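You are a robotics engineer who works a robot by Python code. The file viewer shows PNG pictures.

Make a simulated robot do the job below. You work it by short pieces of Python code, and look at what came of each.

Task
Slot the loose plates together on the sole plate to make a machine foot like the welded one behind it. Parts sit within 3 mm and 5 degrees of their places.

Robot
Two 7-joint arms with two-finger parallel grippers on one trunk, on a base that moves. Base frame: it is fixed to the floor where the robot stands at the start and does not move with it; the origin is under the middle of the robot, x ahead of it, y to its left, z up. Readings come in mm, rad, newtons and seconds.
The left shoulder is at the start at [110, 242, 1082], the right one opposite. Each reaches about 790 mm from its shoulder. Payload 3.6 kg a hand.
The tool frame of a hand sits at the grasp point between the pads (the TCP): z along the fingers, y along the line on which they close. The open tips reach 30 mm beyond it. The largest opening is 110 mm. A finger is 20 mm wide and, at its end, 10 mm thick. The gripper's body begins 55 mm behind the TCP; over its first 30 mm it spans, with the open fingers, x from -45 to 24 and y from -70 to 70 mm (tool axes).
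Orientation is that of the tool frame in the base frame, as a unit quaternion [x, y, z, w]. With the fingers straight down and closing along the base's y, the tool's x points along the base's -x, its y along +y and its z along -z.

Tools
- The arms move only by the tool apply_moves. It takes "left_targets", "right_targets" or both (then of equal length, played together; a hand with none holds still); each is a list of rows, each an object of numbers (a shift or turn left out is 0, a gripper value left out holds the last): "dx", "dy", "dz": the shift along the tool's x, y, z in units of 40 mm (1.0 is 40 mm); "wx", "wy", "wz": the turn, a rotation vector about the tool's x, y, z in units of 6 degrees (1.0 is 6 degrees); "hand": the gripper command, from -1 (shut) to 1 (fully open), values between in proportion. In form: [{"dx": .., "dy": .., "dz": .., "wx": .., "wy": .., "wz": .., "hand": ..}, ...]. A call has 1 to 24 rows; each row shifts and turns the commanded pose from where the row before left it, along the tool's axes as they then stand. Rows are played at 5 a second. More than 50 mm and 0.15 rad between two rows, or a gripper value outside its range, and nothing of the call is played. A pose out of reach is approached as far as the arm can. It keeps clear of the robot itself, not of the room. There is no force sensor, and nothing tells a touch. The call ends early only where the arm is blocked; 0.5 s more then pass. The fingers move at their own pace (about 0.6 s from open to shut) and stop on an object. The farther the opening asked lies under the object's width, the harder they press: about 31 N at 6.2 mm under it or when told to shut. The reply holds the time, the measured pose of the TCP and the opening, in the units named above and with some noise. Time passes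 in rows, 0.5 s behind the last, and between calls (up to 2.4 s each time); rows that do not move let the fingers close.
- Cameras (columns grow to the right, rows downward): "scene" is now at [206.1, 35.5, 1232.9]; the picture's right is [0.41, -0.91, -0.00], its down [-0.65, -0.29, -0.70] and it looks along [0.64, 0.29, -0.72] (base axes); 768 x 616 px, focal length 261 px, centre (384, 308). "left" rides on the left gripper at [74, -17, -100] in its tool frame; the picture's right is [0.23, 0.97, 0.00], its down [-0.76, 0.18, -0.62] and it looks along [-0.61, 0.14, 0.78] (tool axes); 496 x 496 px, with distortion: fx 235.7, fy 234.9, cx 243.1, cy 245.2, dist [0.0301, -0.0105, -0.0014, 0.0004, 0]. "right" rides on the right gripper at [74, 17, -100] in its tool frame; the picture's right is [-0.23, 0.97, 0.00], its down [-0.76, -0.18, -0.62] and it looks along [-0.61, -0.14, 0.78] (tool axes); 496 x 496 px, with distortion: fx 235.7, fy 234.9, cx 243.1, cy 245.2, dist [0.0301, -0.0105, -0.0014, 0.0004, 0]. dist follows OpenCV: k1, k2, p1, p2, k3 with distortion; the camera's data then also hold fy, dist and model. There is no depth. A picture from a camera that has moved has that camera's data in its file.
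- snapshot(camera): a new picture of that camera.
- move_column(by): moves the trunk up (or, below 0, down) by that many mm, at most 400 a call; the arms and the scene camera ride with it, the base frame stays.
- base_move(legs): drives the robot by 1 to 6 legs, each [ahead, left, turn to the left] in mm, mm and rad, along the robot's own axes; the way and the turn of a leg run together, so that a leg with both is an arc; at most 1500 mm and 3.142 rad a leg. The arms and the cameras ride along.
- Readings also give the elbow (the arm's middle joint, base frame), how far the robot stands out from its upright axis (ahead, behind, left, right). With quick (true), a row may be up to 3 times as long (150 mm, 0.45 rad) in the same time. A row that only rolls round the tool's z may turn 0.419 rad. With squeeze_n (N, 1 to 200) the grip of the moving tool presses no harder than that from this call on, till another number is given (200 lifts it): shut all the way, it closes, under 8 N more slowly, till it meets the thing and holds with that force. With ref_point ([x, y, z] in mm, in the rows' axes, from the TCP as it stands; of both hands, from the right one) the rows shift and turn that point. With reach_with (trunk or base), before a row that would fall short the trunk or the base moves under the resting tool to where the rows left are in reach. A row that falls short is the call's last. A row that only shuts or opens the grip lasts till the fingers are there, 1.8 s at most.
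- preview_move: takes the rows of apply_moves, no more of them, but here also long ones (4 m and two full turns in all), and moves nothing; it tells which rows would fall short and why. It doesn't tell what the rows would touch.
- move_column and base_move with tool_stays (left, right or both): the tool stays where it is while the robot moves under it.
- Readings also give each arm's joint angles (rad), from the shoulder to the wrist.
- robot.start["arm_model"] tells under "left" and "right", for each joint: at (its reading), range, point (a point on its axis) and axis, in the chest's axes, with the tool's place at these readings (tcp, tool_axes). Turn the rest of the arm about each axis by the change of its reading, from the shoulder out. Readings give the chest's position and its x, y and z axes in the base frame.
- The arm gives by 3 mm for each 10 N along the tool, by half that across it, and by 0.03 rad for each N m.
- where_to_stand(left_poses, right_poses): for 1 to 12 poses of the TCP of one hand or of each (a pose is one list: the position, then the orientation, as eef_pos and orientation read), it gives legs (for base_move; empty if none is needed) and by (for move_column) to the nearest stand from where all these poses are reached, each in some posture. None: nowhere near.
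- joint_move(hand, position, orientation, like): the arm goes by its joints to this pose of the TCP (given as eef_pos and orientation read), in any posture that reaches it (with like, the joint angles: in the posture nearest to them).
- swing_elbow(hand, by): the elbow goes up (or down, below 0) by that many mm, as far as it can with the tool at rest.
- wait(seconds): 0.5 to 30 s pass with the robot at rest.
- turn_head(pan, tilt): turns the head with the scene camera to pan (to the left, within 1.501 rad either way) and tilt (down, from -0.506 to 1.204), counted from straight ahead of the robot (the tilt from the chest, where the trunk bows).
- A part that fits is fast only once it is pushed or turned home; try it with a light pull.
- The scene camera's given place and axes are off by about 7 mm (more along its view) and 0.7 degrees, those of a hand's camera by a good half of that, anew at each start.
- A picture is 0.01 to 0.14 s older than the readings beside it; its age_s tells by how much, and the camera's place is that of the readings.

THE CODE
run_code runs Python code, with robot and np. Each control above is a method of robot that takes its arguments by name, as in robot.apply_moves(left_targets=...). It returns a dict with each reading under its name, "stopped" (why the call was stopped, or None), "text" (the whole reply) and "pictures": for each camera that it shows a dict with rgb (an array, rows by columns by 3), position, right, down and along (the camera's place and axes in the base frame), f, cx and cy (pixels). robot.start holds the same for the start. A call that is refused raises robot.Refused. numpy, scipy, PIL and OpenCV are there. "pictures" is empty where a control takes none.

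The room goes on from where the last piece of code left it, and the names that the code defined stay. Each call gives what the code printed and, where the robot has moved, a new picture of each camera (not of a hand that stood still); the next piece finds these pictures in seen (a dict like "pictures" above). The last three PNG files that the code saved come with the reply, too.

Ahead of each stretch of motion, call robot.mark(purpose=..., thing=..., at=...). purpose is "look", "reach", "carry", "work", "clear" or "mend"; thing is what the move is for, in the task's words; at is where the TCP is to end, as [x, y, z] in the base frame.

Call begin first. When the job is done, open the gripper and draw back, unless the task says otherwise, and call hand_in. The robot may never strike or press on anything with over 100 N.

Request:
begin()

```text
The code runs in /workdir/runs/start0.
time_s: 0.0
left_eef_pos: [352.2, 213.2, 1177.3]
left_orientation: [-0.001, 1.0, -0.002, -0.001]
left_opening: 109.8
left_joint angles: [2.587, 0.864, -1.438, 1.991, -1.808, 2.562, -2.843]
left_elbow: [269.4, 460.1, 1238.9]
right_eef_pos: [406.6, -68.8, 1121.8]
right_orientation: [-0.001, 1.0, 0.0, 0.0]
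right_opening: 110.2
right_joint angles: [2.477, 0.438, -1.559, 1.829, -1.63, 2.084, -2.414]
right_elbow: [343.0, -348.8, 1261.3]
trunk travel left (down, up): [-200.0, 563.0]
robot x, y, heading: [0.7, 0.8, 0.003]
stands out: [465.0, 272.0, 526.0, 403.0]
chest position: [91.7, 0.2, 1086.8]
chest axes: [[0.9678, 0.0, -0.2519], [0.0, 1.0, -0.0001], [0.2519, 0.0001, 0.9678]]
head pan, tilt: [0.422, 0.798]
at 0 s; pictures: scene, right, left
```

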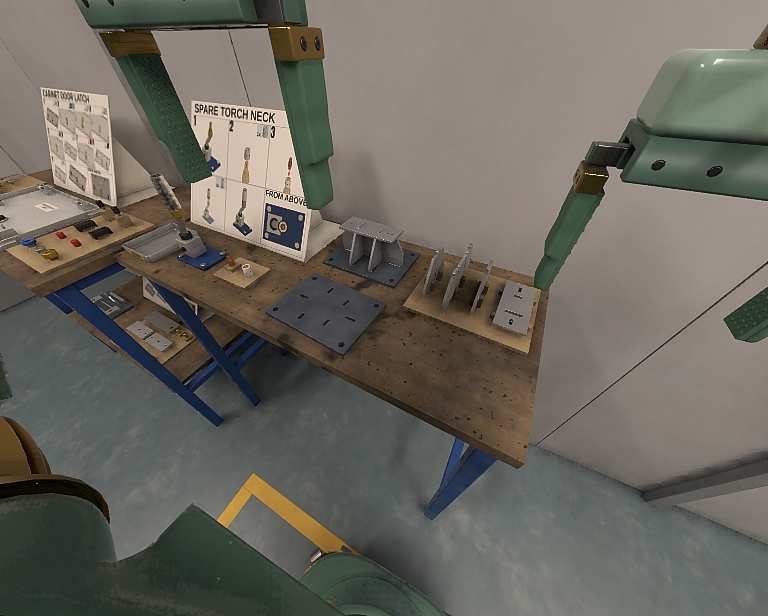

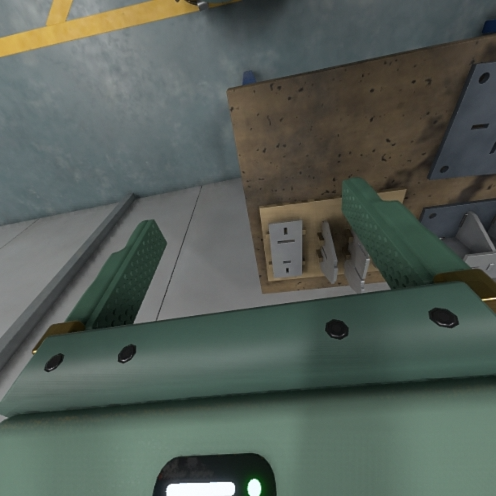

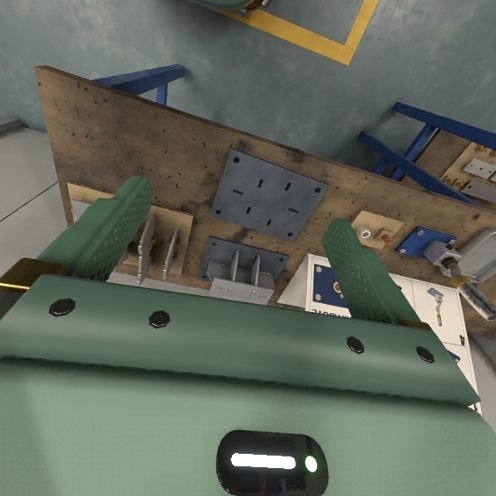

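```python
from PIL import Image
import cv2, json
S=robot.start
print(S.keys())
print(S['text'])
for k,p in S['pictures'].items():
    print(k,{a:(b if a!='rgb' else b.shape) for a,b in p.items()})
print(S['arm_model'])
def crop(p,box,s,name):
    im=Image.fromarray(p['rgb']).crop(box)
    im=im.resize((im.width*s,im.height*s),Image.LANCZOS); im.save(name)
crop(S['pictures']['scene'],(250,195,560,375),4,'a.png')
crop(S['pictures']['left'],(60,130,340,320),4,'b.png')
crop(S['pictures']['right'],(240,150,496,310),4,'c.png')
```

```text
dict_keys(['stopped', 'text', 'time_s', 'left_eef_pos', 'left_orientation', 'left_opening', 'left_joint angles', 'left_elbow', 'right_eef_pos', 'right_orientation', 'right_opening', 'right_joint angles', 'right_elbow', 'trunk travel left (down, up)', 'robot x, y, heading', 'stands out', 'chest position', 'chest axes', 'head pan, tilt', 'pictures', 'arm_model'])
time_s: 0.0
left_eef_pos: [352.2, 213.2, 1177.3]
left_orientation: [-0.001, 1.0, -0.002, -0.001]
left_opening: 109.8
left_joint angles: [2.587, 0.864, -1.438, 1.991, -1.808, 2.562, -2.843]
left_elbow: [269.4, 460.1, 1238.9]
right_eef_pos: [406.6, -68.8, 1121.8]
right_orientation: [-0.001, 1.0, 0.0, 0.0]
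right_opening: 110.2
right_joint angles: [2.477, 0.438, -1.559, 1.829, -1.63, 2.084, -2.414]
right_elbow: [343.0, -348.8, 1261.3]
trunk travel left (down, up): [-200.0, 563.0]
robot x, y, heading: [0.7, 0.8, 0.003]
stands out: [465.0, 272.0, 526.0, 403.0]
chest position: [91.7, 0.2, 1086.8]
chest axes: [[0.9678, 0.0, -0.2519], [0.0, 1.0, -0.0001], [0.2519, 0.0001, 0.9678]]
head pan, tilt: [0.422, 0.798]
scene {'position': array([ 206.1,   35.5, 1232.9]), 'right': array([ 4.095e-01, -9.123e-01, -2.000e-04]), 'down': array([-0.6538, -0.2933, -0.6975]), 'along': array([ 0.6363,  0.2857, -0.7166]), 'f': 260.9, 'cx': 384.0, 'cy': 308.0, 'age_s': 0.051, 'rgb': (616, 768, 3)}
right {'position': array([ 331.5,  -52.2, 1222. ]), 'right': array([ 2.282e-01,  9.736e-01, -2.000e-04]), 'down': array([ 0.761 , -0.1783,  0.6238]), 'along': array([ 0.6072, -0.1425, -0.7816]), 'f': 235.7, 'cx': 243.1, 'cy': 245.2, 'fy': 234.9, 'dist': array([ 0.0301, -0.0105, -0.0014,  0.0004,  0.    ]), 'model': 'radial', 'age_s': 0.051, 'rgb': (496, 496, 3)}
left {'position': array([ 279.5,  197.2, 1276.1]), 'right': array([-0.2298,  0.9733, -0.0013]), 'down': array([0.7618, 0.1808, 0.6221]), 'along': array([ 0.6057,  0.142 , -0.7829]), 'f': 235.7, 'cx': 243.1, 'cy': 245.2, 'fy': 234.9, 'dist': array([ 0.0301, -0.0105, -0.0014,  0.0004,  0.    ]), 'model': 'radial', 'age_s': 0.044, 'rgb': (496, 496, 3)}
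{'left': {'at': [2.58693, 0.86359, -1.43867, 1.99194, -1.80746, 2.56197, -2.84349], 'range': [[-1.15192, 2.96706], [-0.40143, 2.56563], [-2.56563, 2.56563], [0.03491, 2.51327], [-2.86234, 2.86234], [-2.86234, 2.86234], [-3.00197, 3.00197]], 'point': [[19.3, 173.6, 0.2], [19.3, 241.6, 0.2], [51.3, 312.8, 51.9], [134.2, 460.0, 193.3], [157.8, 389.8, 255.3], [181.2, 213.8, 338.0], [195.1, 213.7, 284.8]], 'axis': [[0.0, -1.0, -0.0001], [-0.8504, -0.0001, 0.5261], [-0.3418, -0.7602, -0.5526], [0.8957, -0.0856, -0.4363], [-0.1198, 0.8985, -0.4222], [0.1187, 0.8292, 0.5463], [-0.2513, 0.0015, 0.9679]], 'slides': [False, False, False, False, False, False, False], 'tcp': [229.0, 213.5, 154.1], 'tool_axes': [[-0.9679, -0.0026, -0.2513], [-0.0021, 1.0, -0.0021], [0.2513, -0.0015, -0.9679]]}, 'right': {'at': [2.4761, 0.43773, -1.55788, 1.8298, -1.63084, 2.08375, -2.41362], 'range': [[-1.15192, 2.96706], [-0.40143, 2.56563], [-2.56563, 2.56563], [0.03491, 2.51327], [-2.86234, 2.86234], [-2.86234, 2.86234], [-3.00197, 3.00197]], 'point': [[19.3, -173.8, 0.1], [19.3, -241.8, 0.1], [71.6, -281.5, 66.8], [201.0, -347.7, 232.5], [227.8, -262.2, 268.7], [247.4, -69.5, 297.7], [261.2, -69.5, 244.4]], 'axis': [[0.0, -1.0, -0.0001], [0.787, 0.0001, -0.617], [0.5588, -0.424, 0.7127], [-0.7903, -0.0118, 0.6126], [0.0998, 0.984, 0.1478], [-0.4315, 0.6466, -0.6291], [0.2519, 0.0001, -0.9678]], 'slides': [False, False, False, False, False, False, False], 'tcp': [295.2, -69.5, 113.8], 'tool_axes': [[-0.9678, 0.0002, -0.2519], [0.0002, 1.0, 0.0002], [0.2519, 0.0001, -0.9678]]}}
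at 0 s; pictures: a.png, b.png, c.png
```

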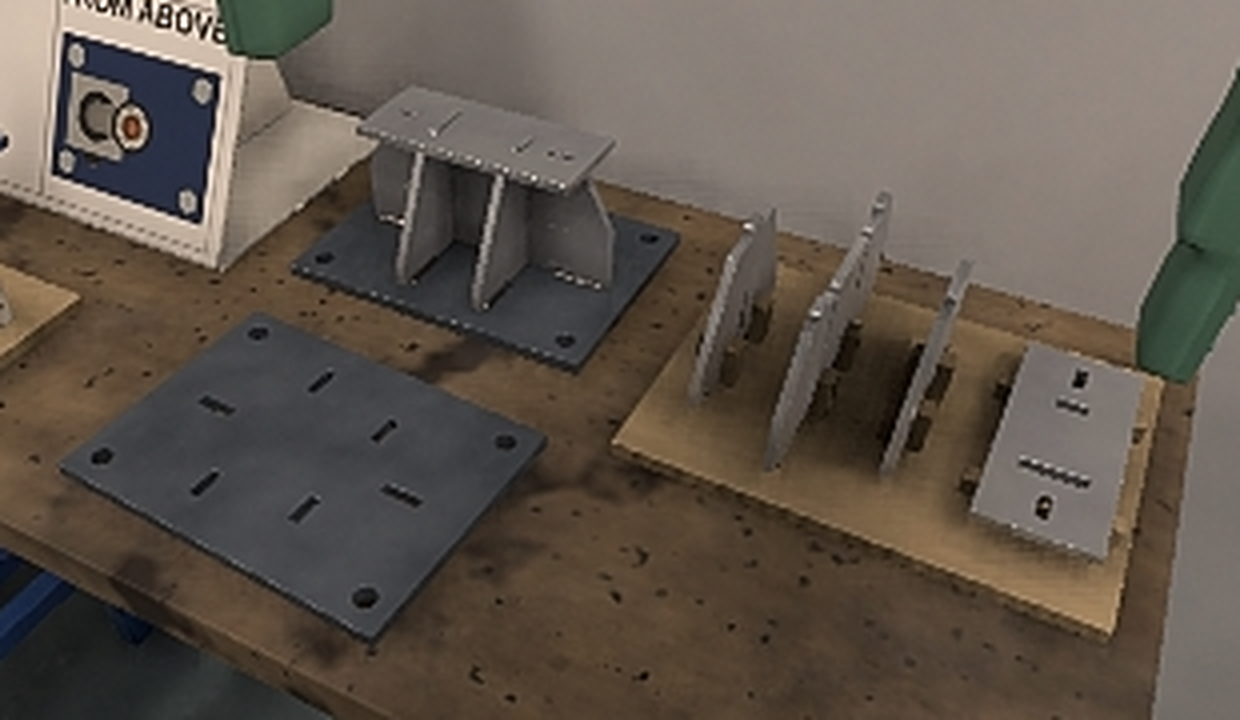

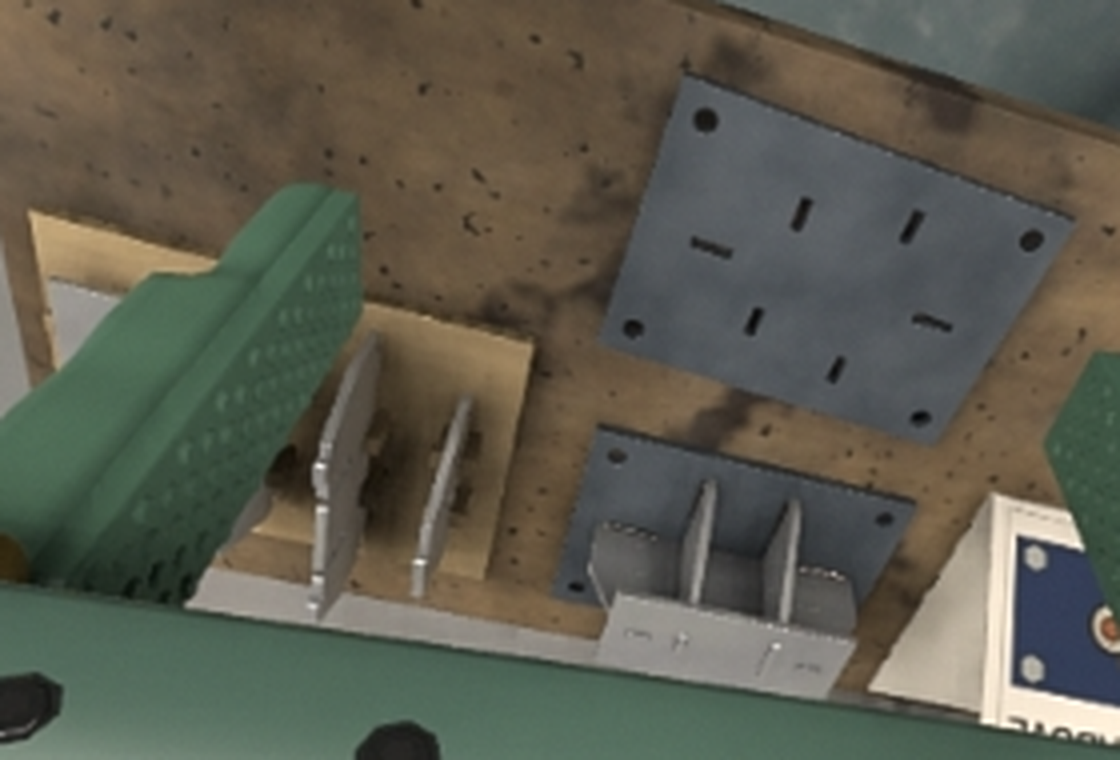

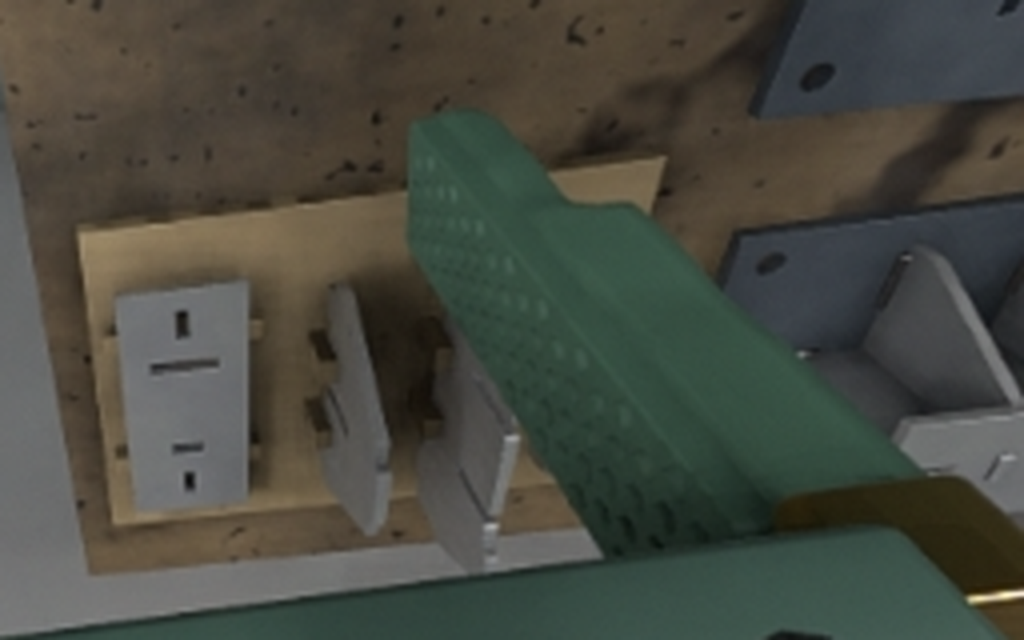

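```python
from scipy.spatial.transform import Rotation as Rot
from scipy.optimize import least_squares
np.set_printoptions(precision=2,suppress=True,linewidth=160)
def KD(p):
    K=np.array([[p['f'],0,p['cx']],[0,p.get('fy',p['f']),p['cy']],[0,0,1.]])
    D=np.array(p.get('dist',np.zeros(5)),float)
    return K,D
def Rc(p):
    M=np.array([p['right'],p['down'],p['along']]).T
    u,s,vt=np.linalg.svd(M); return u@vt
def ray(p,uv):
    K,D=KD(p)
    n=cv2.undistortPoints(np.array([[uv]],float),K,D)[0,0]
    d=Rc(p)@np.array([n[0],n[1],1.]); return np.array(p['position'],float),d/np.linalg.norm(d)
def proj(p,X):
    K,D=KD(p); X=np.atleast_2d(np.array(X,float))
    Xc=(X-p['position'])@Rc(p)
    uv,_=cv2.projectPoints(Xc,np.zeros(3),np.zeros(3),K,D); return uv[:,0]
def tri(obs):
    A=np.zeros((3,3));b=np.zeros(3);rs=[]
    for p,uv in obs:
        o,d=ray(p,uv);M=np.eye(3)-np.outer(d,d);A+=M;b+=M@o;rs.append((o,M))
    X=np.linalg.solve(A,b)
    return X,[round(float(np.linalg.norm(M@(X-o))),1) for o,M in rs]
def onz(p,uv,z):
    o,d=ray(p,uv);return o+d*(z-o[2])/d[2]
P0=S['pictures']
def un(o,s): return lambda x,y:(o[0]+x/s-0.5,o[1]+y/s-0.5)
a=un((250,195),4);b=un((60,130),4);c=un((240,150),4)
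sc,L,R_=P0['scene'],P0['left'],P0['right']
pts={'BL':[(sc,a(258,333)),(L,b(920,418))],'BR':[(sc,a(505,441)),(L,b(633,328)),(R_,c(818,77))],'FR':[(sc,a(365,598)),(L,b(706,120))],'FL':[(sc,a(101,456)),(L,b(1031,240))],
'webL':[(sc,a(217,405)),(L,b(932,322))],'webR':[(sc,a(402,495)),(L,b(711,248))],
'rFL':[(sc,a(205,483)),(L,b(912,227))],'rFR':[(sc,a(305,509)),(L,b(802,214))],'rBL':[(sc,a(321,381)),(L,b(836,370))],'rBR':[(sc,a(384,430)),(L,b(754,321))],
'wFR':[(sc,a(565,341)),(L,b(617,456)),(R_,c(771,263))],'wFL':[(sc,a(323,258)),(L,b(884,519))],
'topslot_front':[(sc,a(1044,507)),(R_,c(181,324))],'topslot_back':[(sc,a(1080,379)),(R_,c(189,481))],
'toplong':[(sc,a(1054,473)),(R_,c(185,366))],'topshort':[(sc,a(1072,406)),(R_,c(187,447))],
'boardFL':[(sc,a(612,440)),(L,b(534,342)),(R_,c(666,156))],'boardFR':[(sc,a(1111,632)),(L,b(30,211)),(R_,c(79,230))],
'wtopFR':[(sc,a(565,187)),(L,b(616,592))],'wtopFL':[(sc,a(358,127)),(L,b(857,637))],
'webtab_front':[(sc,a(822,300)),(L,b(322,465))],'webtab_back':[(sc,a(882,197)),(L,b(316,608))],
}
for k,v in pts.items(): print(k,*tri(v))
```

```text
BL [544.55 357.53 871.2 ] [3.8, 3.8]
BR [523.5  200.37 876.33] [4.5, 4.8, 4.3]
FR [418.45 214.96 867.13] [2.9, 2.9]
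FL [435.8  371.12 872.88] [2.9, 2.9]
webL [487.61 342.47 872.31] [3.7, 3.7]
webR [475.96 229.45 867.86] [3.4, 3.4]
rFL [443.28 316.73 870.27] [3.1, 3.1]
rFR [450.03 266.3  867.83] [3.4, 3.4]
rBL [526.27 305.75 870.22] [3.6, 3.6]
rBR [508.65 258.15 869.43] [3.7, 3.7]
wFR [605.82 204.6  875.18] [5.1, 5.4, 4.8]
wFL [617.49 362.4  871.48] [4.1, 4.1]
topslot_front [564.02 -38.56 900.16] [3.1, 3.1]
topslot_back [652.23 -45.6  903.7 ] [2.8, 2.8]
toplong [583.69 -39.8  903.13] [3.4, 3.4]
topshort [631.16 -43.87 903.18] [2.6, 2.6]
boardFL [543.92 153.57 876.19] [5.1, 5.9, 4.2]
boardFR [528.78 -73.65 870.7 ] [5.6, 3.8, 3.0]
wtopFR [636.18 216.62 944.51] [4.0, 4.0]
wtopFL [643.17 345.23 944.5 ] [6.3, 6.3]
webtab_front [580.66  75.38 952.97] [7.2, 7.2]
webtab_back [682.14  68.07 948.13] [6.5, 6.5]
at 0 s; pictures: none, as the robot has not moved
```

```python
def snap(cam,n=6):
    rs=[robot.snapshot(camera=cam) for _ in range(n)]
    ps=[r['pictures'][cam] for r in rs]
    p=dict(ps[0])
    p['f32']=np.mean([q['rgb'].astype(np.float32) for q in ps],0)
    p['rgb']=np.clip(p['f32']+.5,0,255).astype(np.uint8)
    for k in ('position','right','down','along'): p[k]=np.mean([q[k] for q in ps],0)
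    p['rs']=[{k:v for k,v in r.items() if k!='pictures'} for r in rs]
    p['ps']=ps
    return p
pl=snap('left',6)
print(pl['rs'][0]['text'])
for q,r in zip(pl['ps'],pl['rs']): print(q['position'],np.round(q['along'],4).tolist(),r.get('left_eef_pos'),r.get('left_orientation'),r.get('time_s'))
print(np.std([q['rgb'].astype(float) for q in pl['ps']],0).mean())
pr=snap('right',6); ps_=snap('scene',6)
crop(ps_,(410,225,550,350),8,'a.png')
crop(ps_,(310,205,430,295),9,'b.png')
crop(pr,(255,195,385,300),9,'c.png')
```

```text
taken
[ 279.5  197.2 1276.1] [0.6057, 0.142, -0.7829] None None None
[ 279.5  197.2 1276.1] [0.6057, 0.142, -0.7829] None None None
[ 279.5  197.2 1276.1] [0.6057, 0.142, -0.7829] None None None
[ 279.5  197.2 1276.1] [0.6057, 0.142, -0.7829] None None None
[ 279.5  197.2 1276.1] [0.6057, 0.142, -0.7829] None None None
[ 279.5  197.2 1276.1] [0.6057, 0.142, -0.7829] None None None
6.112177761947942
at 0 s; pictures: a.png, b.png, c.png
```

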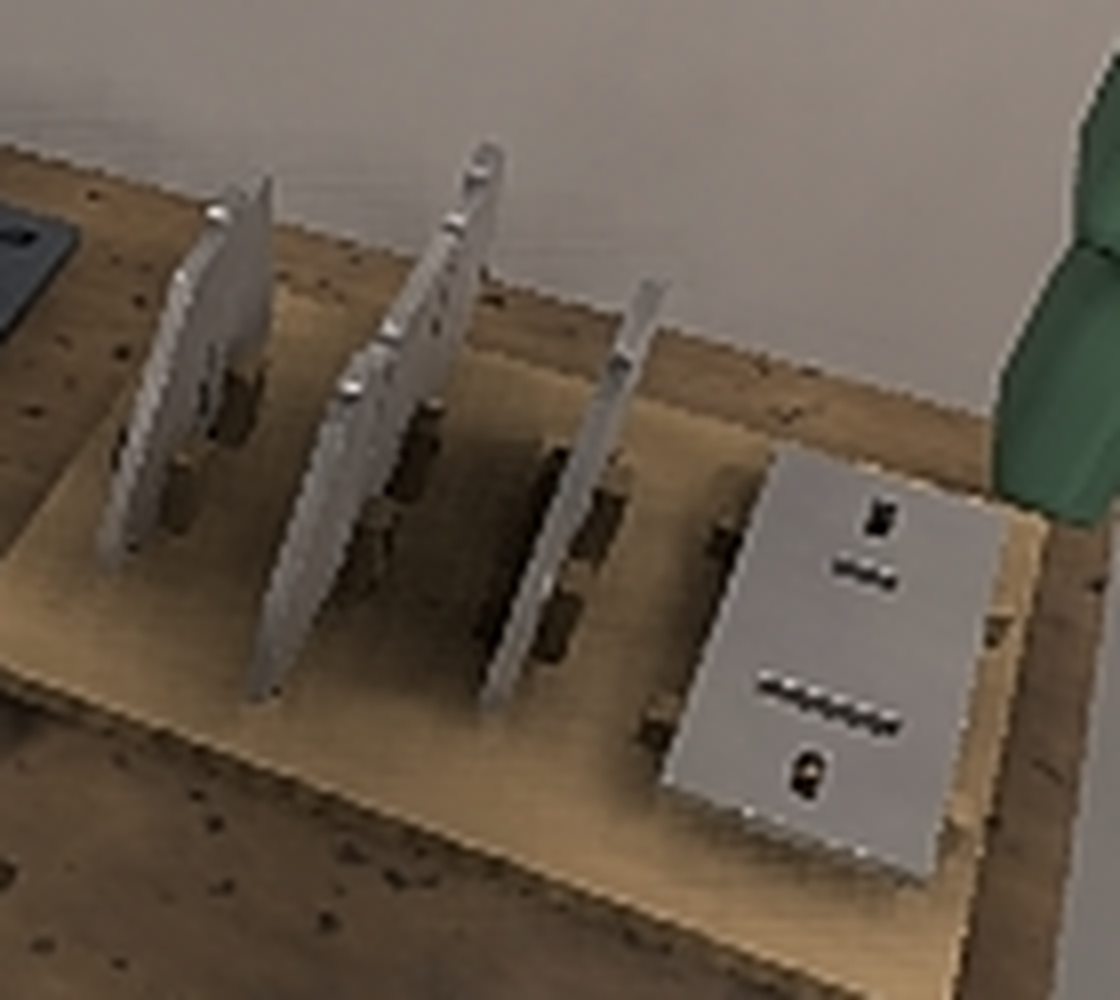

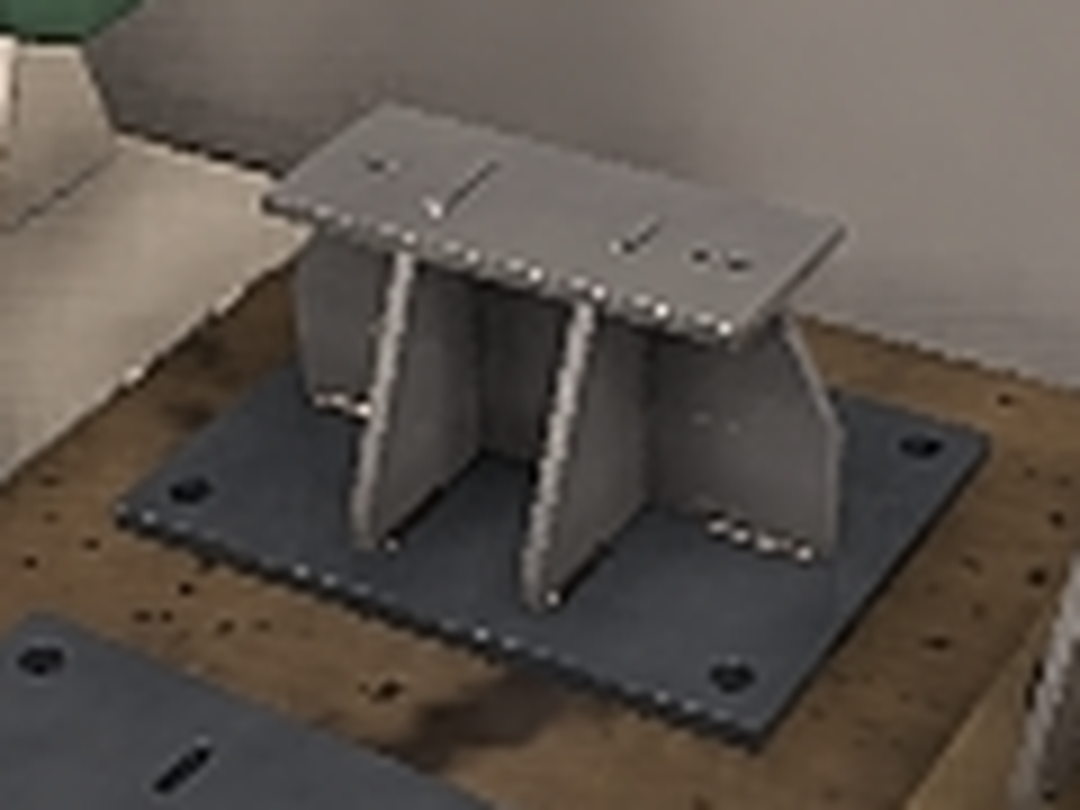

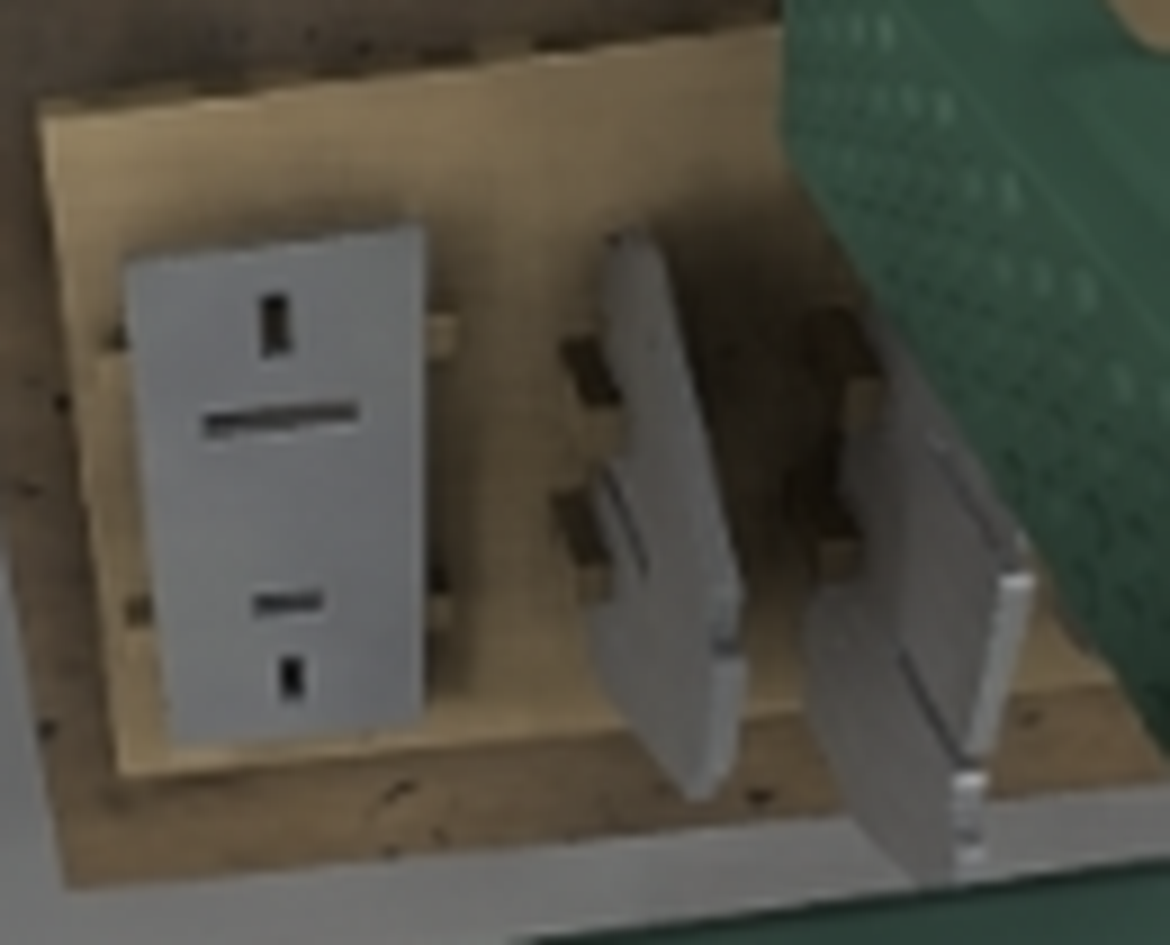

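```python
def Ryaw(deg): return (Rot.from_euler('z',deg,degrees=True)*Rot.from_quat([0,1,0,0]))
def pose(p,yaw): return list(map(float,p))+Ryaw(yaw).as_quat().tolist()
poses=[pose((631,72,935),-4),pose((631,72,1020),-4),pose((482,286,935),-96),pose((482,286,1040),-96),pose((650,20,935),-4),pose((655,118,1030),-4),pose((505,311,935),-6),pose((505,311,1030),-6),pose((608,-42,920),-4)]
for h in ('right','left'):
    r=robot.where_to_stand(**{h+'_poses':poses}); print(h,r['text'])
AM=S['arm_model']['right']
def fk(q,AM=AM):
    R=np.eye(3);t=np.zeros(3);pts=[]
    for i in range(7):
        a=np.array(AM['axis'][i]);a=a/np.linalg.norm(a);p=np.array(AM['point'][i])
        pts.append(R@p+t)
        Ri=Rot.from_rotvec(a*(q[i]-AM['at'][i])).as_matrix()
        t=R@(p-Ri@p)+t;R=R@Ri
    return R@np.array(AM['tcp'])+t,R@np.array(AM['tool_axes']).T,pts
Rch=np.array(S['chest axes']).T;tch=np.array(S['chest position'])
def ik(p,yaw,shift,q0):
    lo,hi=np.array(AM['range']).T
    def f(q):
        x,R,_=fk(q);x=Rch@x+tch+shift;R=Rch@R
        return np.r_[(x-p),200*(Rot.from_matrix(R)*Ryaw(yaw).inv()).as_rotvec(),0.5*(q-q0)]
    s=least_squares(f,q0,bounds=(lo,hi));x,R,pts=fk(s.x)
    return s.x,np.linalg.norm(s.fun[:6]),Rch@pts[3]+tch+shift
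for sh in [(0,300,0),(50,300,0),(80,330,0),(50,380,0)]:
    print(sh)
    for p,y in [((631,72,935),-4),((482,286,935),-96),((655,118,1030),-4),((505,311,935),-6),((608,-42,920),-4)]:
        q,e,el=ik(np.array(p),y,np.array(sh),np.array(AM['at']));print('  ',p,q,round(e,1),el)
for uv in [(118,258),(523,465),(546,280),(430,518),(345,575),(400,590)]:
    print(uv,onz(sc,uv,862),onz(sc,uv,0))
```

```text
right legs: [[150.0, 225.0, 0.0]]
by: 0.0
left legs: [[75.0, -75.0, 0.0]]
by: 0.0
(0, 300, 0)
   (631, 72, 935) [ 2.08  0.54 -1.89  1.24 -1.85  1.77 -2.98] 0.0 [ 384.89  -78.97 1145.57]
   (482, 286, 935) [ 1.92  0.27 -1.54  1.71 -2.12  1.97 -0.66] 0.0 [ 417.73    4.11 1111.3 ]
   (655, 118, 1030) [ 2.33  0.33 -2.1   1.06 -1.57  1.78 -3.  ] 15.3 [ 383.71  -18.99 1214.58]
   (505, 311, 935) [ 2.07  0.16 -1.74  1.55 -1.87  1.75 -2.22] 0.0 [ 415.26   37.13 1151.79]
   (608, -42, 920) [ 2.33  0.73 -2.33  1.4  -1.57  1.47 -3.  ] 11.1 [ 336.07 -133.8  1183.92]
(50, 300, 0)
   (631, 72, 935) [ 2.12  0.68 -1.88  1.53 -1.88  1.76 -2.81] 0.0 [ 412.04 -115.64 1150.15]
   (482, 286, 935) [ 1.87  0.29 -1.48  1.9  -2.17  2.03 -0.52] 0.0 [ 467.54   -1.9  1098.88]
   (655, 118, 1030) [ 2.27  0.47 -1.87  1.28 -1.81  1.96 -2.96] 0.0 [ 426.59  -58.58 1199.13]
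   (505, 311, 935) [ 2.06  0.2  -1.7   1.75 -1.89  1.75 -2.05] 0.0 [ 464.09   25.79 1152.5 ]
   (608, -42, 920) [ 2.19  0.95 -2.01  1.6  -1.89  1.72 -3.  ] 0.0 [ 355.34 -179.16 1143.76]
(80, 330, 0)
   (631, 72, 935) [ 2.16  0.81 -1.9   1.69 -1.9   1.76 -2.79] 0.0 [ 415.18 -119.29 1149.75]
   (482, 286, 935) [ 1.84  0.38 -1.44  2.08 -2.19  2.07 -0.47] 0.0 [ 490.59   -1.33 1091.12]
   (655, 118, 1030) [ 2.31  0.61 -1.87  1.46 -1.82  1.96 -2.91] 0.0 [ 434.68  -68.66 1199.99]
   (505, 311, 935) [ 2.06  0.3  -1.68  1.94 -1.91  1.75 -1.96] 0.0 [ 488.97   23.25 1151.77]
   (608, -42, 920) [ 2.39  1.03 -2.25  1.71 -1.8   1.62 -3.  ] 0.0 [ 352.55 -167.16 1163.54]
(50, 380, 0)
   (631, 72, 935) [ 2.16  0.83 -1.94  1.51 -1.89  1.77 -2.99] 0.0 [ 381.83  -73.59 1147.44]
   (482, 286, 935) [ 1.89  0.55 -1.5   2.07 -2.13  2.   -0.6 ] 0.0 [ 440.96    0.29 1103.45]
   (655, 118, 1030) [ 2.46  0.59 -2.2   1.36 -1.57  1.74 -3.  ] 9.9 [ 390.07  -14.9  1230.38]
   (505, 311, 935) [ 2.08  0.45 -1.72  1.94 -1.91  1.75 -2.11] 0.0 [ 445.57   29.08 1152.59]
   (608, -42, 920) [ 2.55  0.93 -2.57  1.59 -1.61  1.39 -3.  ] 21.9 [ 326.96 -101.59 1195.66]
(118, 258) [425.12 845.17 862.  ] [ 934.13 2726.91    0.  ]
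(523, 465) [356.56 -87.49 862.  ] [ 706.25 -373.33    0.  ]
(546, 280) [ 761.26 -108.55  862.  ] [2051.5  -443.33    0.  ]
(430, 518) [258.98   3.23 862.  ] [381.89 -71.78   0.  ]
(345, 575) [181.72  67.12 862.  ] [125.06 140.6    0.  ]
(400, 590) [194.68  13.49 862.  ] [168.13 -37.65   0.  ]
at 0 s; pictures: scene
```

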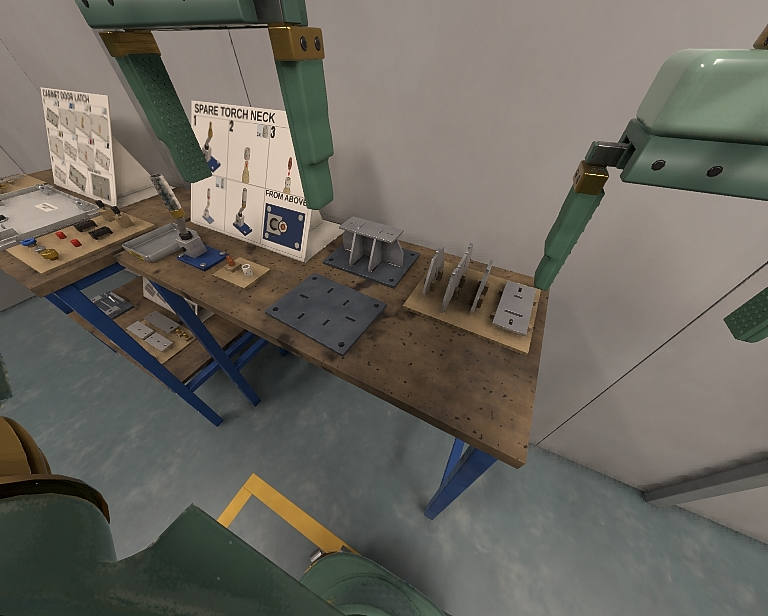

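```python
def ik2(p,yaw,st,q0):
    Rb=Rot.from_euler('z',st[2],degrees=True).as_matrix();tb=np.array([st[0],st[1],0.])
    lo,hi=np.array(AM['range']).T
    def f(q):
        x,R,_=fk(q);x=Rb@(Rch@x+tch)+tb;R=Rb@Rch@R
        return np.r_[(x-p),200*(Rot.from_matrix(R)*Ryaw(yaw).inv()).as_rotvec(),0.5*(q-q0)]
    s=least_squares(f,q0,bounds=(lo,hi));x,R,pts=fk(s.x)
    return s.x,np.linalg.norm(s.fun[:6]),Rb@(Rch@pts[3]+tch)+tb
for st in [(150,225,0),(120,280,0),(90,230,12),(100,220,15)]:
    Rb=Rot.from_euler('z',st[2],degrees=True).as_matrix();tb=np.array([st[0],st[1],0.])
    print(st,'left hand',Rb@np.array(S['left_eef_pos'])+tb,'right hand',Rb@np.array(S['right_eef_pos'])+tb)
    for p,y in [((631,72,935),-4),((482,286,935),-96),((482,286,1030),-96),((655,118,1030),-4),((505,311,935),-6),((608,-42,920),-4),((608,-42,1000),-4)]:
        q,e,el=ik2(np.array(p),y,st,np.array(AM['at']));print('  ',p,q,round(e,1),el)
for uv in [(253,475),(255,405),(220,424),(430,518),(310,575),(370,560),(447,612)]:
    print(uv,onz(sc,uv,0),onz(sc,uv,250))
for uv in [(192,100),(290,110),(160,178),(306,262)]:
    print(uv,onz(sc,uv,862),onz(sc,uv,1000),onz(sc,uv,1080))
```

```text
(150, 225, 0) left hand [ 502.2  438.2 1177.3] right hand [ 556.6  156.2 1121.8]
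   (631, 72, 935) [ 2.12  0.68 -1.79  1.96 -1.91  1.75 -2.37] 0.0 [ 511.62 -190.21 1152.73]
   (482, 286, 935) [ 1.77 -0.01 -1.39  1.98 -2.32  2.2  -0.25] 0.0 [ 571.87   16.44 1069.78]
   (482, 286, 1030) [ 2.1   0.   -1.34  1.89 -1.94  2.09 -0.24] 0.0 [ 558.61   10.56 1174.73]
   (655, 118, 1030) [ 2.29  0.49 -1.73  1.71 -1.78  1.92 -2.51] 0.0 [ 521.18 -138.29 1206.28]
   (505, 311, 935) [ 2.05 -0.05 -1.61  1.84 -1.91  1.76 -1.71] 0.0 [ 562.94   28.58 1150.5 ]
   (608, -42, 920) [ 2.18  1.04 -1.9   2.1  -1.97  1.76 -2.59] 0.0 [ 434.01 -271.77 1136.74]
   (608, -42, 1000) [ 2.36  1.01 -1.85  2.04 -1.89  1.96 -2.72] 0.0 [ 426.82 -266.92 1170.88]
(120, 280, 0) left hand [ 472.2  493.2 1177.3] right hand [ 526.6  211.2 1121.8]
   (631, 72, 935) [ 2.15  0.78 -1.85  1.87 -1.91  1.76 -2.57] 0.0 [ 461.79 -161.35 1151.37]
   (482, 286, 935) [ 1.79  0.19 -1.39  2.08 -2.27  2.16 -0.33] 0.0 [ 542.23    7.15 1076.03]
   (482, 286, 1030) [ 2.12  0.2  -1.37  1.98 -1.91  2.08 -0.35] 0.0 [ 527.13    3.37 1176.79]
   (655, 118, 1030) [ 2.3   0.59 -1.8   1.63 -1.8   1.94 -2.7 ] 0.0 [ 478.22 -110.57 1203.06]
   (505, 311, 935) [ 2.05  0.14 -1.63  1.93 -1.92  1.76 -1.8 ] 0.0 [ 535.97   24.36 1150.47]
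   (608, -42, 920) [ 2.21  1.1  -1.95  1.94 -1.98  1.78 -2.82] 0.0 [ 387.42 -227.94 1133.51]
   (608, -42, 1000) [ 2.39  1.07 -1.94  1.88 -1.93  1.99 -2.95] 0.0 [ 382.68 -222.19 1166.58]
(90, 230, 12) left hand [ 390.18  511.77 1177.3 ] right hand [ 502.02  247.24 1121.8 ]
   (631, 72, 935) [ 2.18  0.96 -1.88  1.93 -1.95  1.79 -2.49] 0.0 [ 486.08 -177.82 1144.13]
   (482, 286, 935) [ 1.78  0.31 -1.38  2.06 -2.29  2.17 -0.27] 0.0 [ 561.53   12.48 1073.56]
   (482, 286, 1030) [ 2.09  0.32 -1.38  1.96 -1.96  2.13 -0.29] 0.0 [ 549.62    9.43 1167.84]
   (655, 118, 1030) [ 2.34  0.75 -1.84  1.69 -1.84  1.98 -2.61] 0.0 [ 502.41 -126.82 1196.31]
   (505, 311, 935) [ 2.04  0.27 -1.66  1.92 -1.93  1.78 -1.75] 0.0 [ 554.7    26.72 1146.99]
   (608, -42, 920) [ 2.24  1.32 -1.95  2.03 -2.07  1.87 -2.76] 0.0 [ 407.91 -251.11 1114.48]
   (608, -42, 1000) [ 2.44  1.27 -1.94  1.97 -2.05  2.12 -2.91] 0.0 [ 408.38 -246.04 1141.98]
(100, 220, 15) left hand [ 385.02  517.09 1177.3 ] right hand [ 510.55  258.78 1121.8 ]
   (631, 72, 935) [ 2.2   1.04 -1.88  2.02 -1.97  1.81 -2.43] 0.0 [ 501.88 -186.62 1139.99]
   (482, 286, 935) [ 1.75  0.33 -1.35  2.11 -2.32  2.21 -0.22] 0.0 [ 582.17   20.84 1066.3 ]
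   (482, 286, 1030) [ 2.08  0.34 -1.35  2.01 -1.97  2.15 -0.22] 0.0 [ 571.73   16.57 1163.95]
   (655, 118, 1030) [ 2.36  0.83 -1.84  1.78 -1.86  1.99 -2.55] 0.0 [ 520.03 -136.61 1192.82]
   (505, 311, 935) [ 2.04  0.3  -1.65  1.97 -1.94  1.79 -1.68] 0.0 [ 575.8    31.08 1145.09]
   (608, -42, 920) [ 2.24  1.42 -1.92  2.12 -2.12  1.94 -2.75] 0.0 [ 417.73 -260.01 1102.69]
   (608, -42, 1000) [ 2.45  1.37 -1.89  2.06 -2.11  2.21 -2.9 ] 0.0 [ 422.21 -254.69 1126.5 ]
(253, 475) [219.02 625.01   0.  ] [216.4  505.47 250.  ]
(255, 405) [447.1  828.66   0.  ] [398.23 667.82 250.  ]
(220, 424) [312.02 910.76   0.  ] [290.55 733.28 250.  ]
(430, 518) [381.89 -71.78   0.  ] [346.25 -50.03 250.  ]
(310, 575) [ 77.71 246.1    0.  ] [103.75 203.39 250.  ]
(370, 560) [190.86  81.06   0.  ] [193.95  71.82 250.  ]
(447, 612) [ 184.62 -187.27    0.  ] [ 188.97 -142.1   250.  ]
(192, 100) [2186.16 2789.76  862.  ] [1449.44 1764.99 1000.  ] [1022.36 1170.92 1080.  ]
(290, 110) [2157.75 1694.07  862.  ] [1431.6  1076.97 1000.  ] [1010.65  719.23 1080.  ]
(160, 178) [ 819.93 1257.31  862.  ] [ 591.55  802.71 1000.  ] [ 459.15  539.18 1080.  ]
(306, 262) [599.24 416.8  862.  ] [ 452.96  274.93 1000.  ] [ 368.17  192.69 1080.  ]
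at 0 s; pictures: none, as the robot has not moved
```

```python
crop(ps_,(270,520,480,616),5,'a.png')
crop(pl,(150,0,330,60),6,'b.png')
crop(pr,(120,0,300,60),6,'c.png')
print(tri([(sc,(318,557)),(L,(262,5))]))
for z in (100,250,500,700): print(z,onz(L,(230,12),z),onz(sc,(335,553),z),onz(R_,(200,7),z))
```

```text
(array([132.67, 229.23,  97.27]), [1.7, 1.7])
100 [176.94 123.65 100.  ] [161.02 185.53 100.  ] [ 181.22 -164.81  100.  ]
250 [190.02 133.03 250.  ] [166.99 165.67 250.  ] [ 201.31 -149.76  250.  ]
500 [211.82 148.67 500.  ] [176.93 132.56 500.  ] [ 234.8  -124.66  500.  ]
700 [229.26 161.17 700.  ] [184.89 106.07 700.  ] [ 261.59 -104.59  700.  ]
at 0 s; pictures: a.png, b.png, c.png
```

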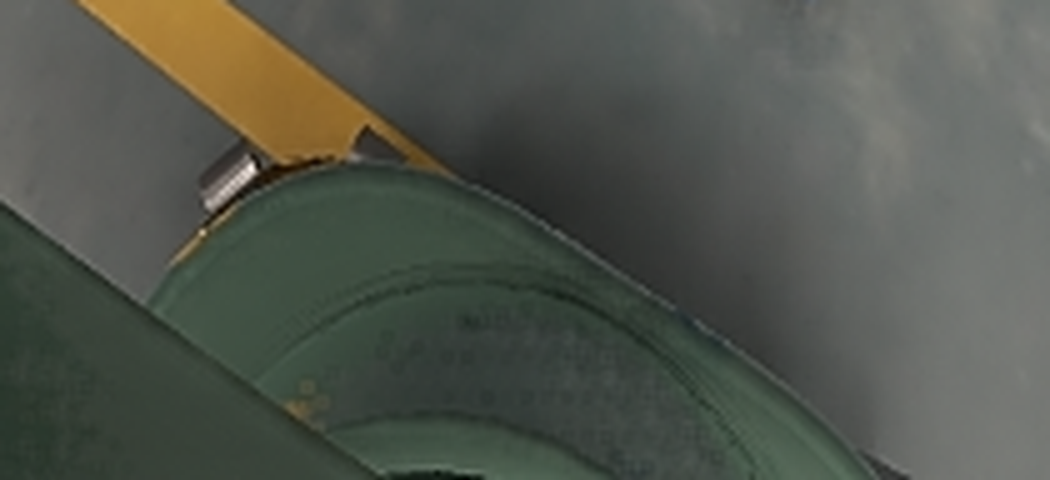

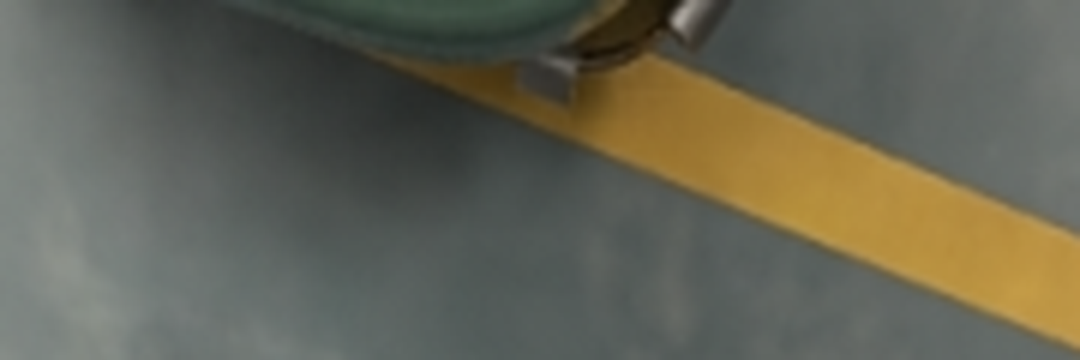

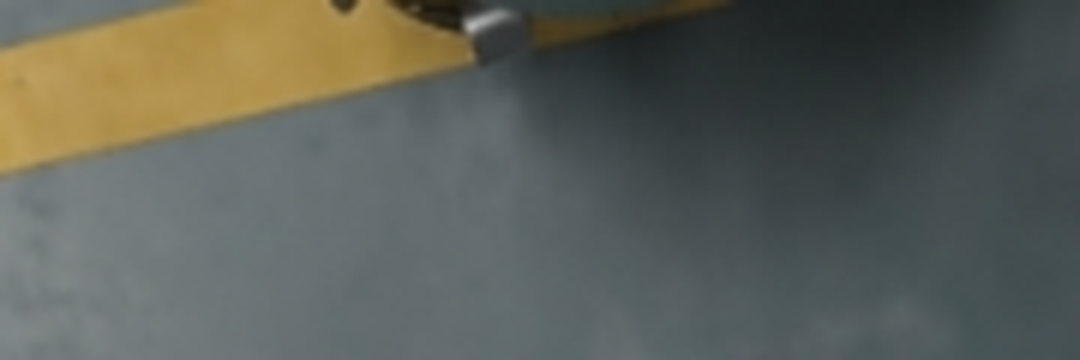

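```python
robot.mark(purpose="reach",thing="loose plates in the rack",at=[512,227,1122])
r=robot.base_move(legs=[[121,200,0.21]]); print(r['text'])
robot.mark(purpose="look",thing="loose plates and sole plate",at=[512,227,1122])
r=robot.turn_head(pan=-0.5,tilt=0.65); print(r['text'])
last=r
V={}
V['r1']=snap('right',8);V['s1']=snap('scene',8);V['l1']=snap('left',8)
V['r0']=pr;V['l0']=pl;V['s0']=ps_
for k in ('r1','s1','l1'): print(k,V[k]['position'],V[k]['along'])
crop(V['r1'],(0,60,496,330),3,'a.png')
```

```text
time_s: 2.5
left_eef_pos: [400.1, 493.2, 1177.5]
left_orientation: [-0.105, 0.994, 0.0, -0.001]
left_opening: 109.8
left_joint angles: [2.587, 0.864, -1.438, 1.993, -1.806, 2.562, -2.841]
left_elbow: [270.7, 720.0, 1238.9]
right_eef_pos: [511.9, 230.1, 1121.7]
right_orientation: [-0.104, 0.995, 0.0, 0.0]
right_opening: 110.2
right_joint angles: [2.477, 0.438, -1.559, 1.831, -1.63, 2.084, -2.414]
right_elbow: [508.8, -52.5, 1258.9]
trunk travel left (down, up): [-200.0, 563.0]
robot x, y, heading: [100.3, 210.2, 0.208]
stands out: [465.0, 320.0, 526.0, 403.0]
chest position: [189.2, 231.1, 1088.0]
chest axes: [[0.9469, 0.1996, -0.2521], [-0.2064, 0.9785, -0.0004], [0.2465, 0.0524, 0.9677]]
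head pan, tilt: [0.422, 0.798]
time_s: 4.2
left_eef_pos: [401.0, 494.7, 1177.0]
left_orientation: [-0.105, 0.995, 0.0, -0.001]
left_opening: 109.8
left_joint angles: [2.587, 0.864, -1.438, 1.993, -1.806, 2.562, -2.841]
left_elbow: [271.2, 717.3, 1239.1]
right_eef_pos: [511.4, 227.8, 1122.7]
right_orientation: [-0.104, 0.995, 0.0, 0.0]
right_opening: 110.2
right_joint angles: [2.477, 0.438, -1.559, 1.829, -1.63, 2.084, -2.414]
right_elbow: [506.8, -56.7, 1261.8]
trunk travel left (down, up): [-200.0, 563.0]
robot x, y, heading: [100.2, 209.9, 0.208]
stands out: [465.0, 320.0, 526.0, 403.0]
chest position: [189.1, 230.4, 1086.6]
chest axes: [[0.947, 0.1995, -0.2519], [-0.2062, 0.9785, -0.0001], [0.2464, 0.052, 0.9678]]
head pan, tilt: [-0.497, 0.649]
r1 [ 436.4  229.5 1222.2] [ 0.62 -0.01 -0.78]
s1 [ 313.9  212.1 1246.3] [ 0.76 -0.23 -0.61]
l1 [ 333.   461.8 1278.6] [ 0.56  0.26 -0.78]
at 4 s; pictures: scene, right, left, a.png
```

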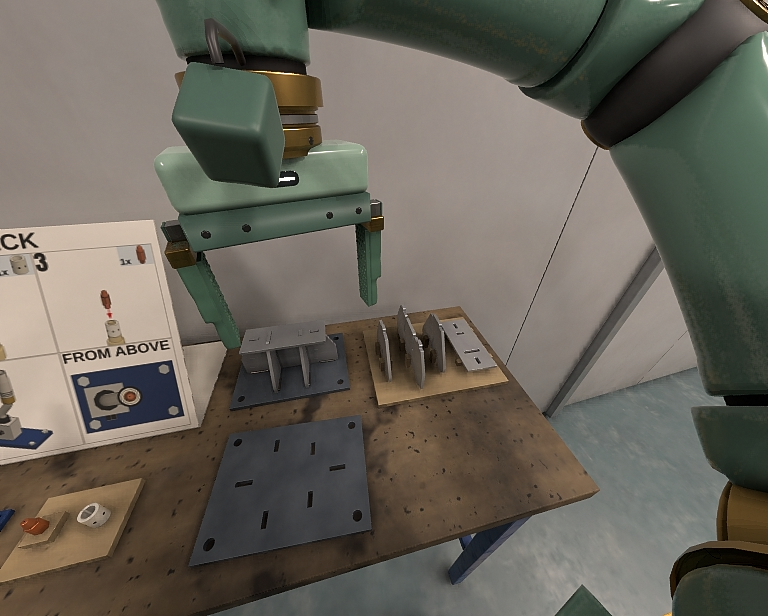

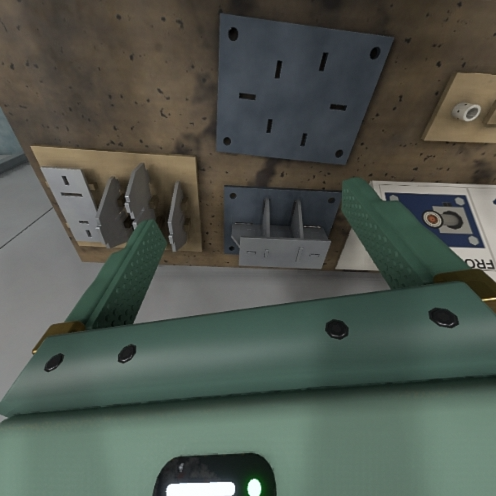

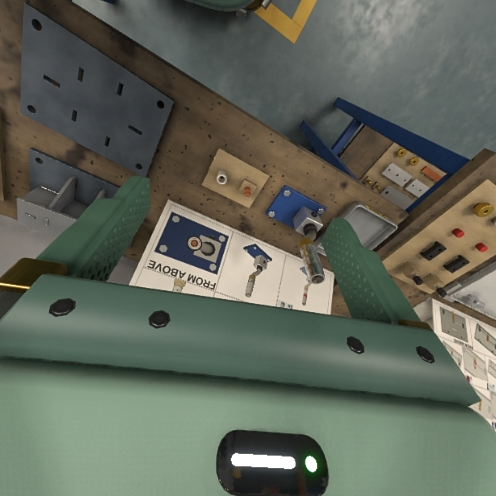

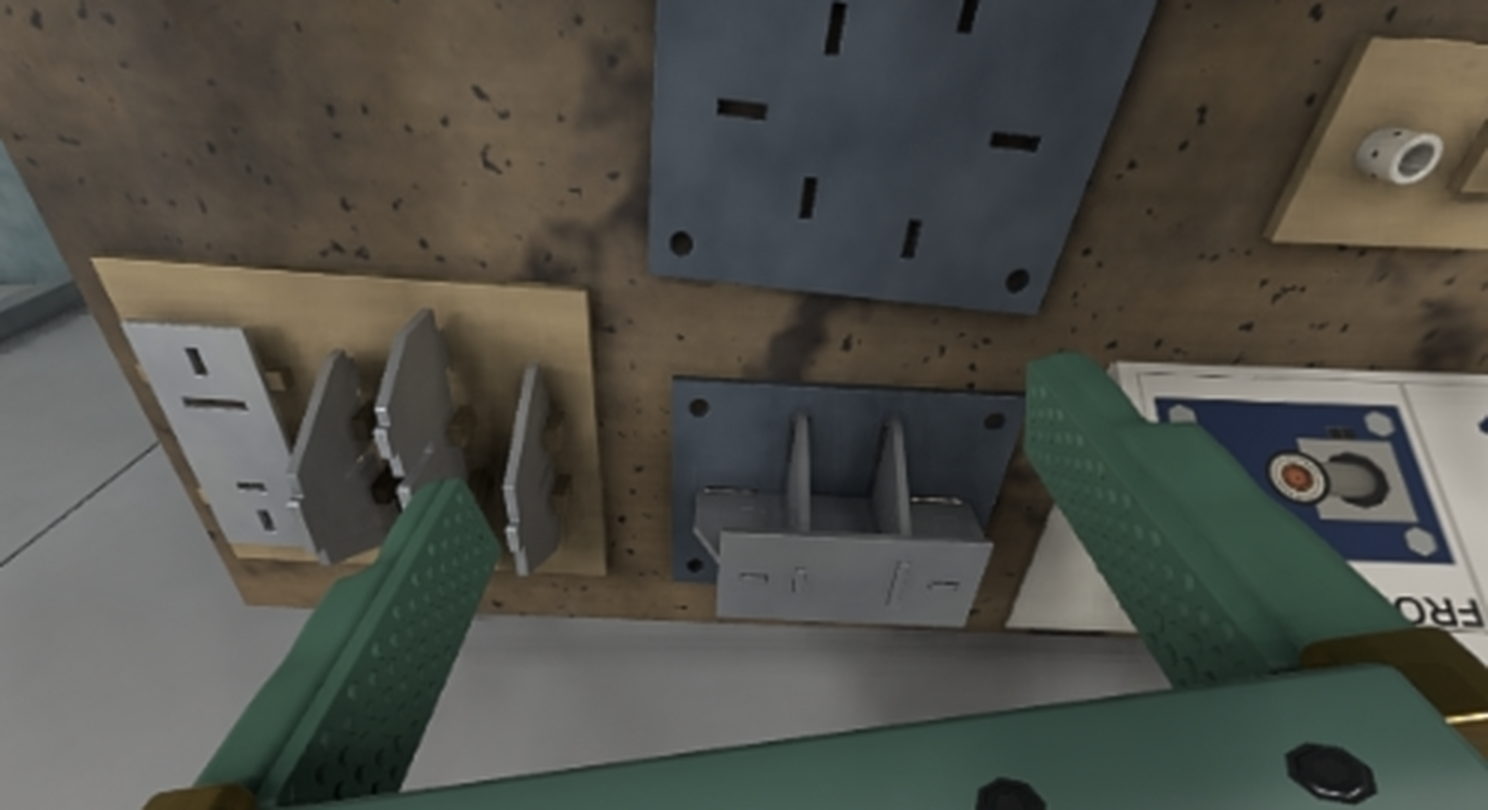

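```python
from scipy import ndimage as ndi
def gray(p):
    if 'g' not in p: p['g']=p['f32'].mean(2).astype(np.float32)
    return p['g']
def setpose(p,R,t):
    p['position']=np.array(t,float);p['right'],p['down'],p['along']=R[:,0].copy(),R[:,1].copy(),R[:,2].copy()
def keep(p):
    if 'R0' not in p: p['R0']=Rc(p);p['t0']=np.array(p['position'],float)
    p.pop('ps',None)
for p in V.values(): keep(p)
def projRT(p,R,t,X):
    Xc=(X-t)@R; z=np.maximum(Xc[...,2],1e-3); x=Xc[...,0]/z;y=Xc[...,1]/z
    k1,k2,p1,p2,k3=p.get('dist',np.zeros(5)); r2=x*x+y*y; r2c=np.minimum(r2,3.0)
    f=1+k1*r2c+k2*r2c*r2c
    xd=x*f+2*p1*x*y+p2*(r2+2*x*x); yd=y*f+p1*(r2+2*y*y)+2*p2*x*y
    return np.stack([p['f']*xd+p['cx']+PP[0],p.get('fy',p['f'])*yd+p['cy']+PP[1]],-1)
PP=[0.,0.]
def pj(p,X): return projRT(p,Rc(p),p['position'],np.array(X,float))
def ortho(p,z,x0,x1,y0,y1,s=1.0,col=False):
    # image rows: x decreasing ; columns: y decreasing
    xs=np.arange(x1,x0,-s);ys=np.arange(y1,y0,-s)
    X=np.stack(list(np.meshgrid(xs,ys,indexing='ij'))+[np.full((len(xs),len(ys)),z)],-1)
    uv=pj(p,X).astype(np.float32)
    return cv2.remap(p['f32'] if col else gray(p),uv[...,0],uv[...,1],cv2.INTER_CUBIC,borderValue=0)
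ims=[ortho(V[k],862,350,770,-130,460,1.0,True) for k in ('r0','r1','l0','s1')]
Image.fromarray(np.clip(np.vstack([np.hstack(ims[:2]),np.hstack(ims[2:])])*1.3,0,255).astype(np.uint8)).save('a.png')
crop(V['s1'],(355,295,515,410),8,'b.png')
crop(V['r1'],(25,140,210,275),7,'c.png')
```

```text
at 4 s; pictures: a.png, b.png, c.png
```

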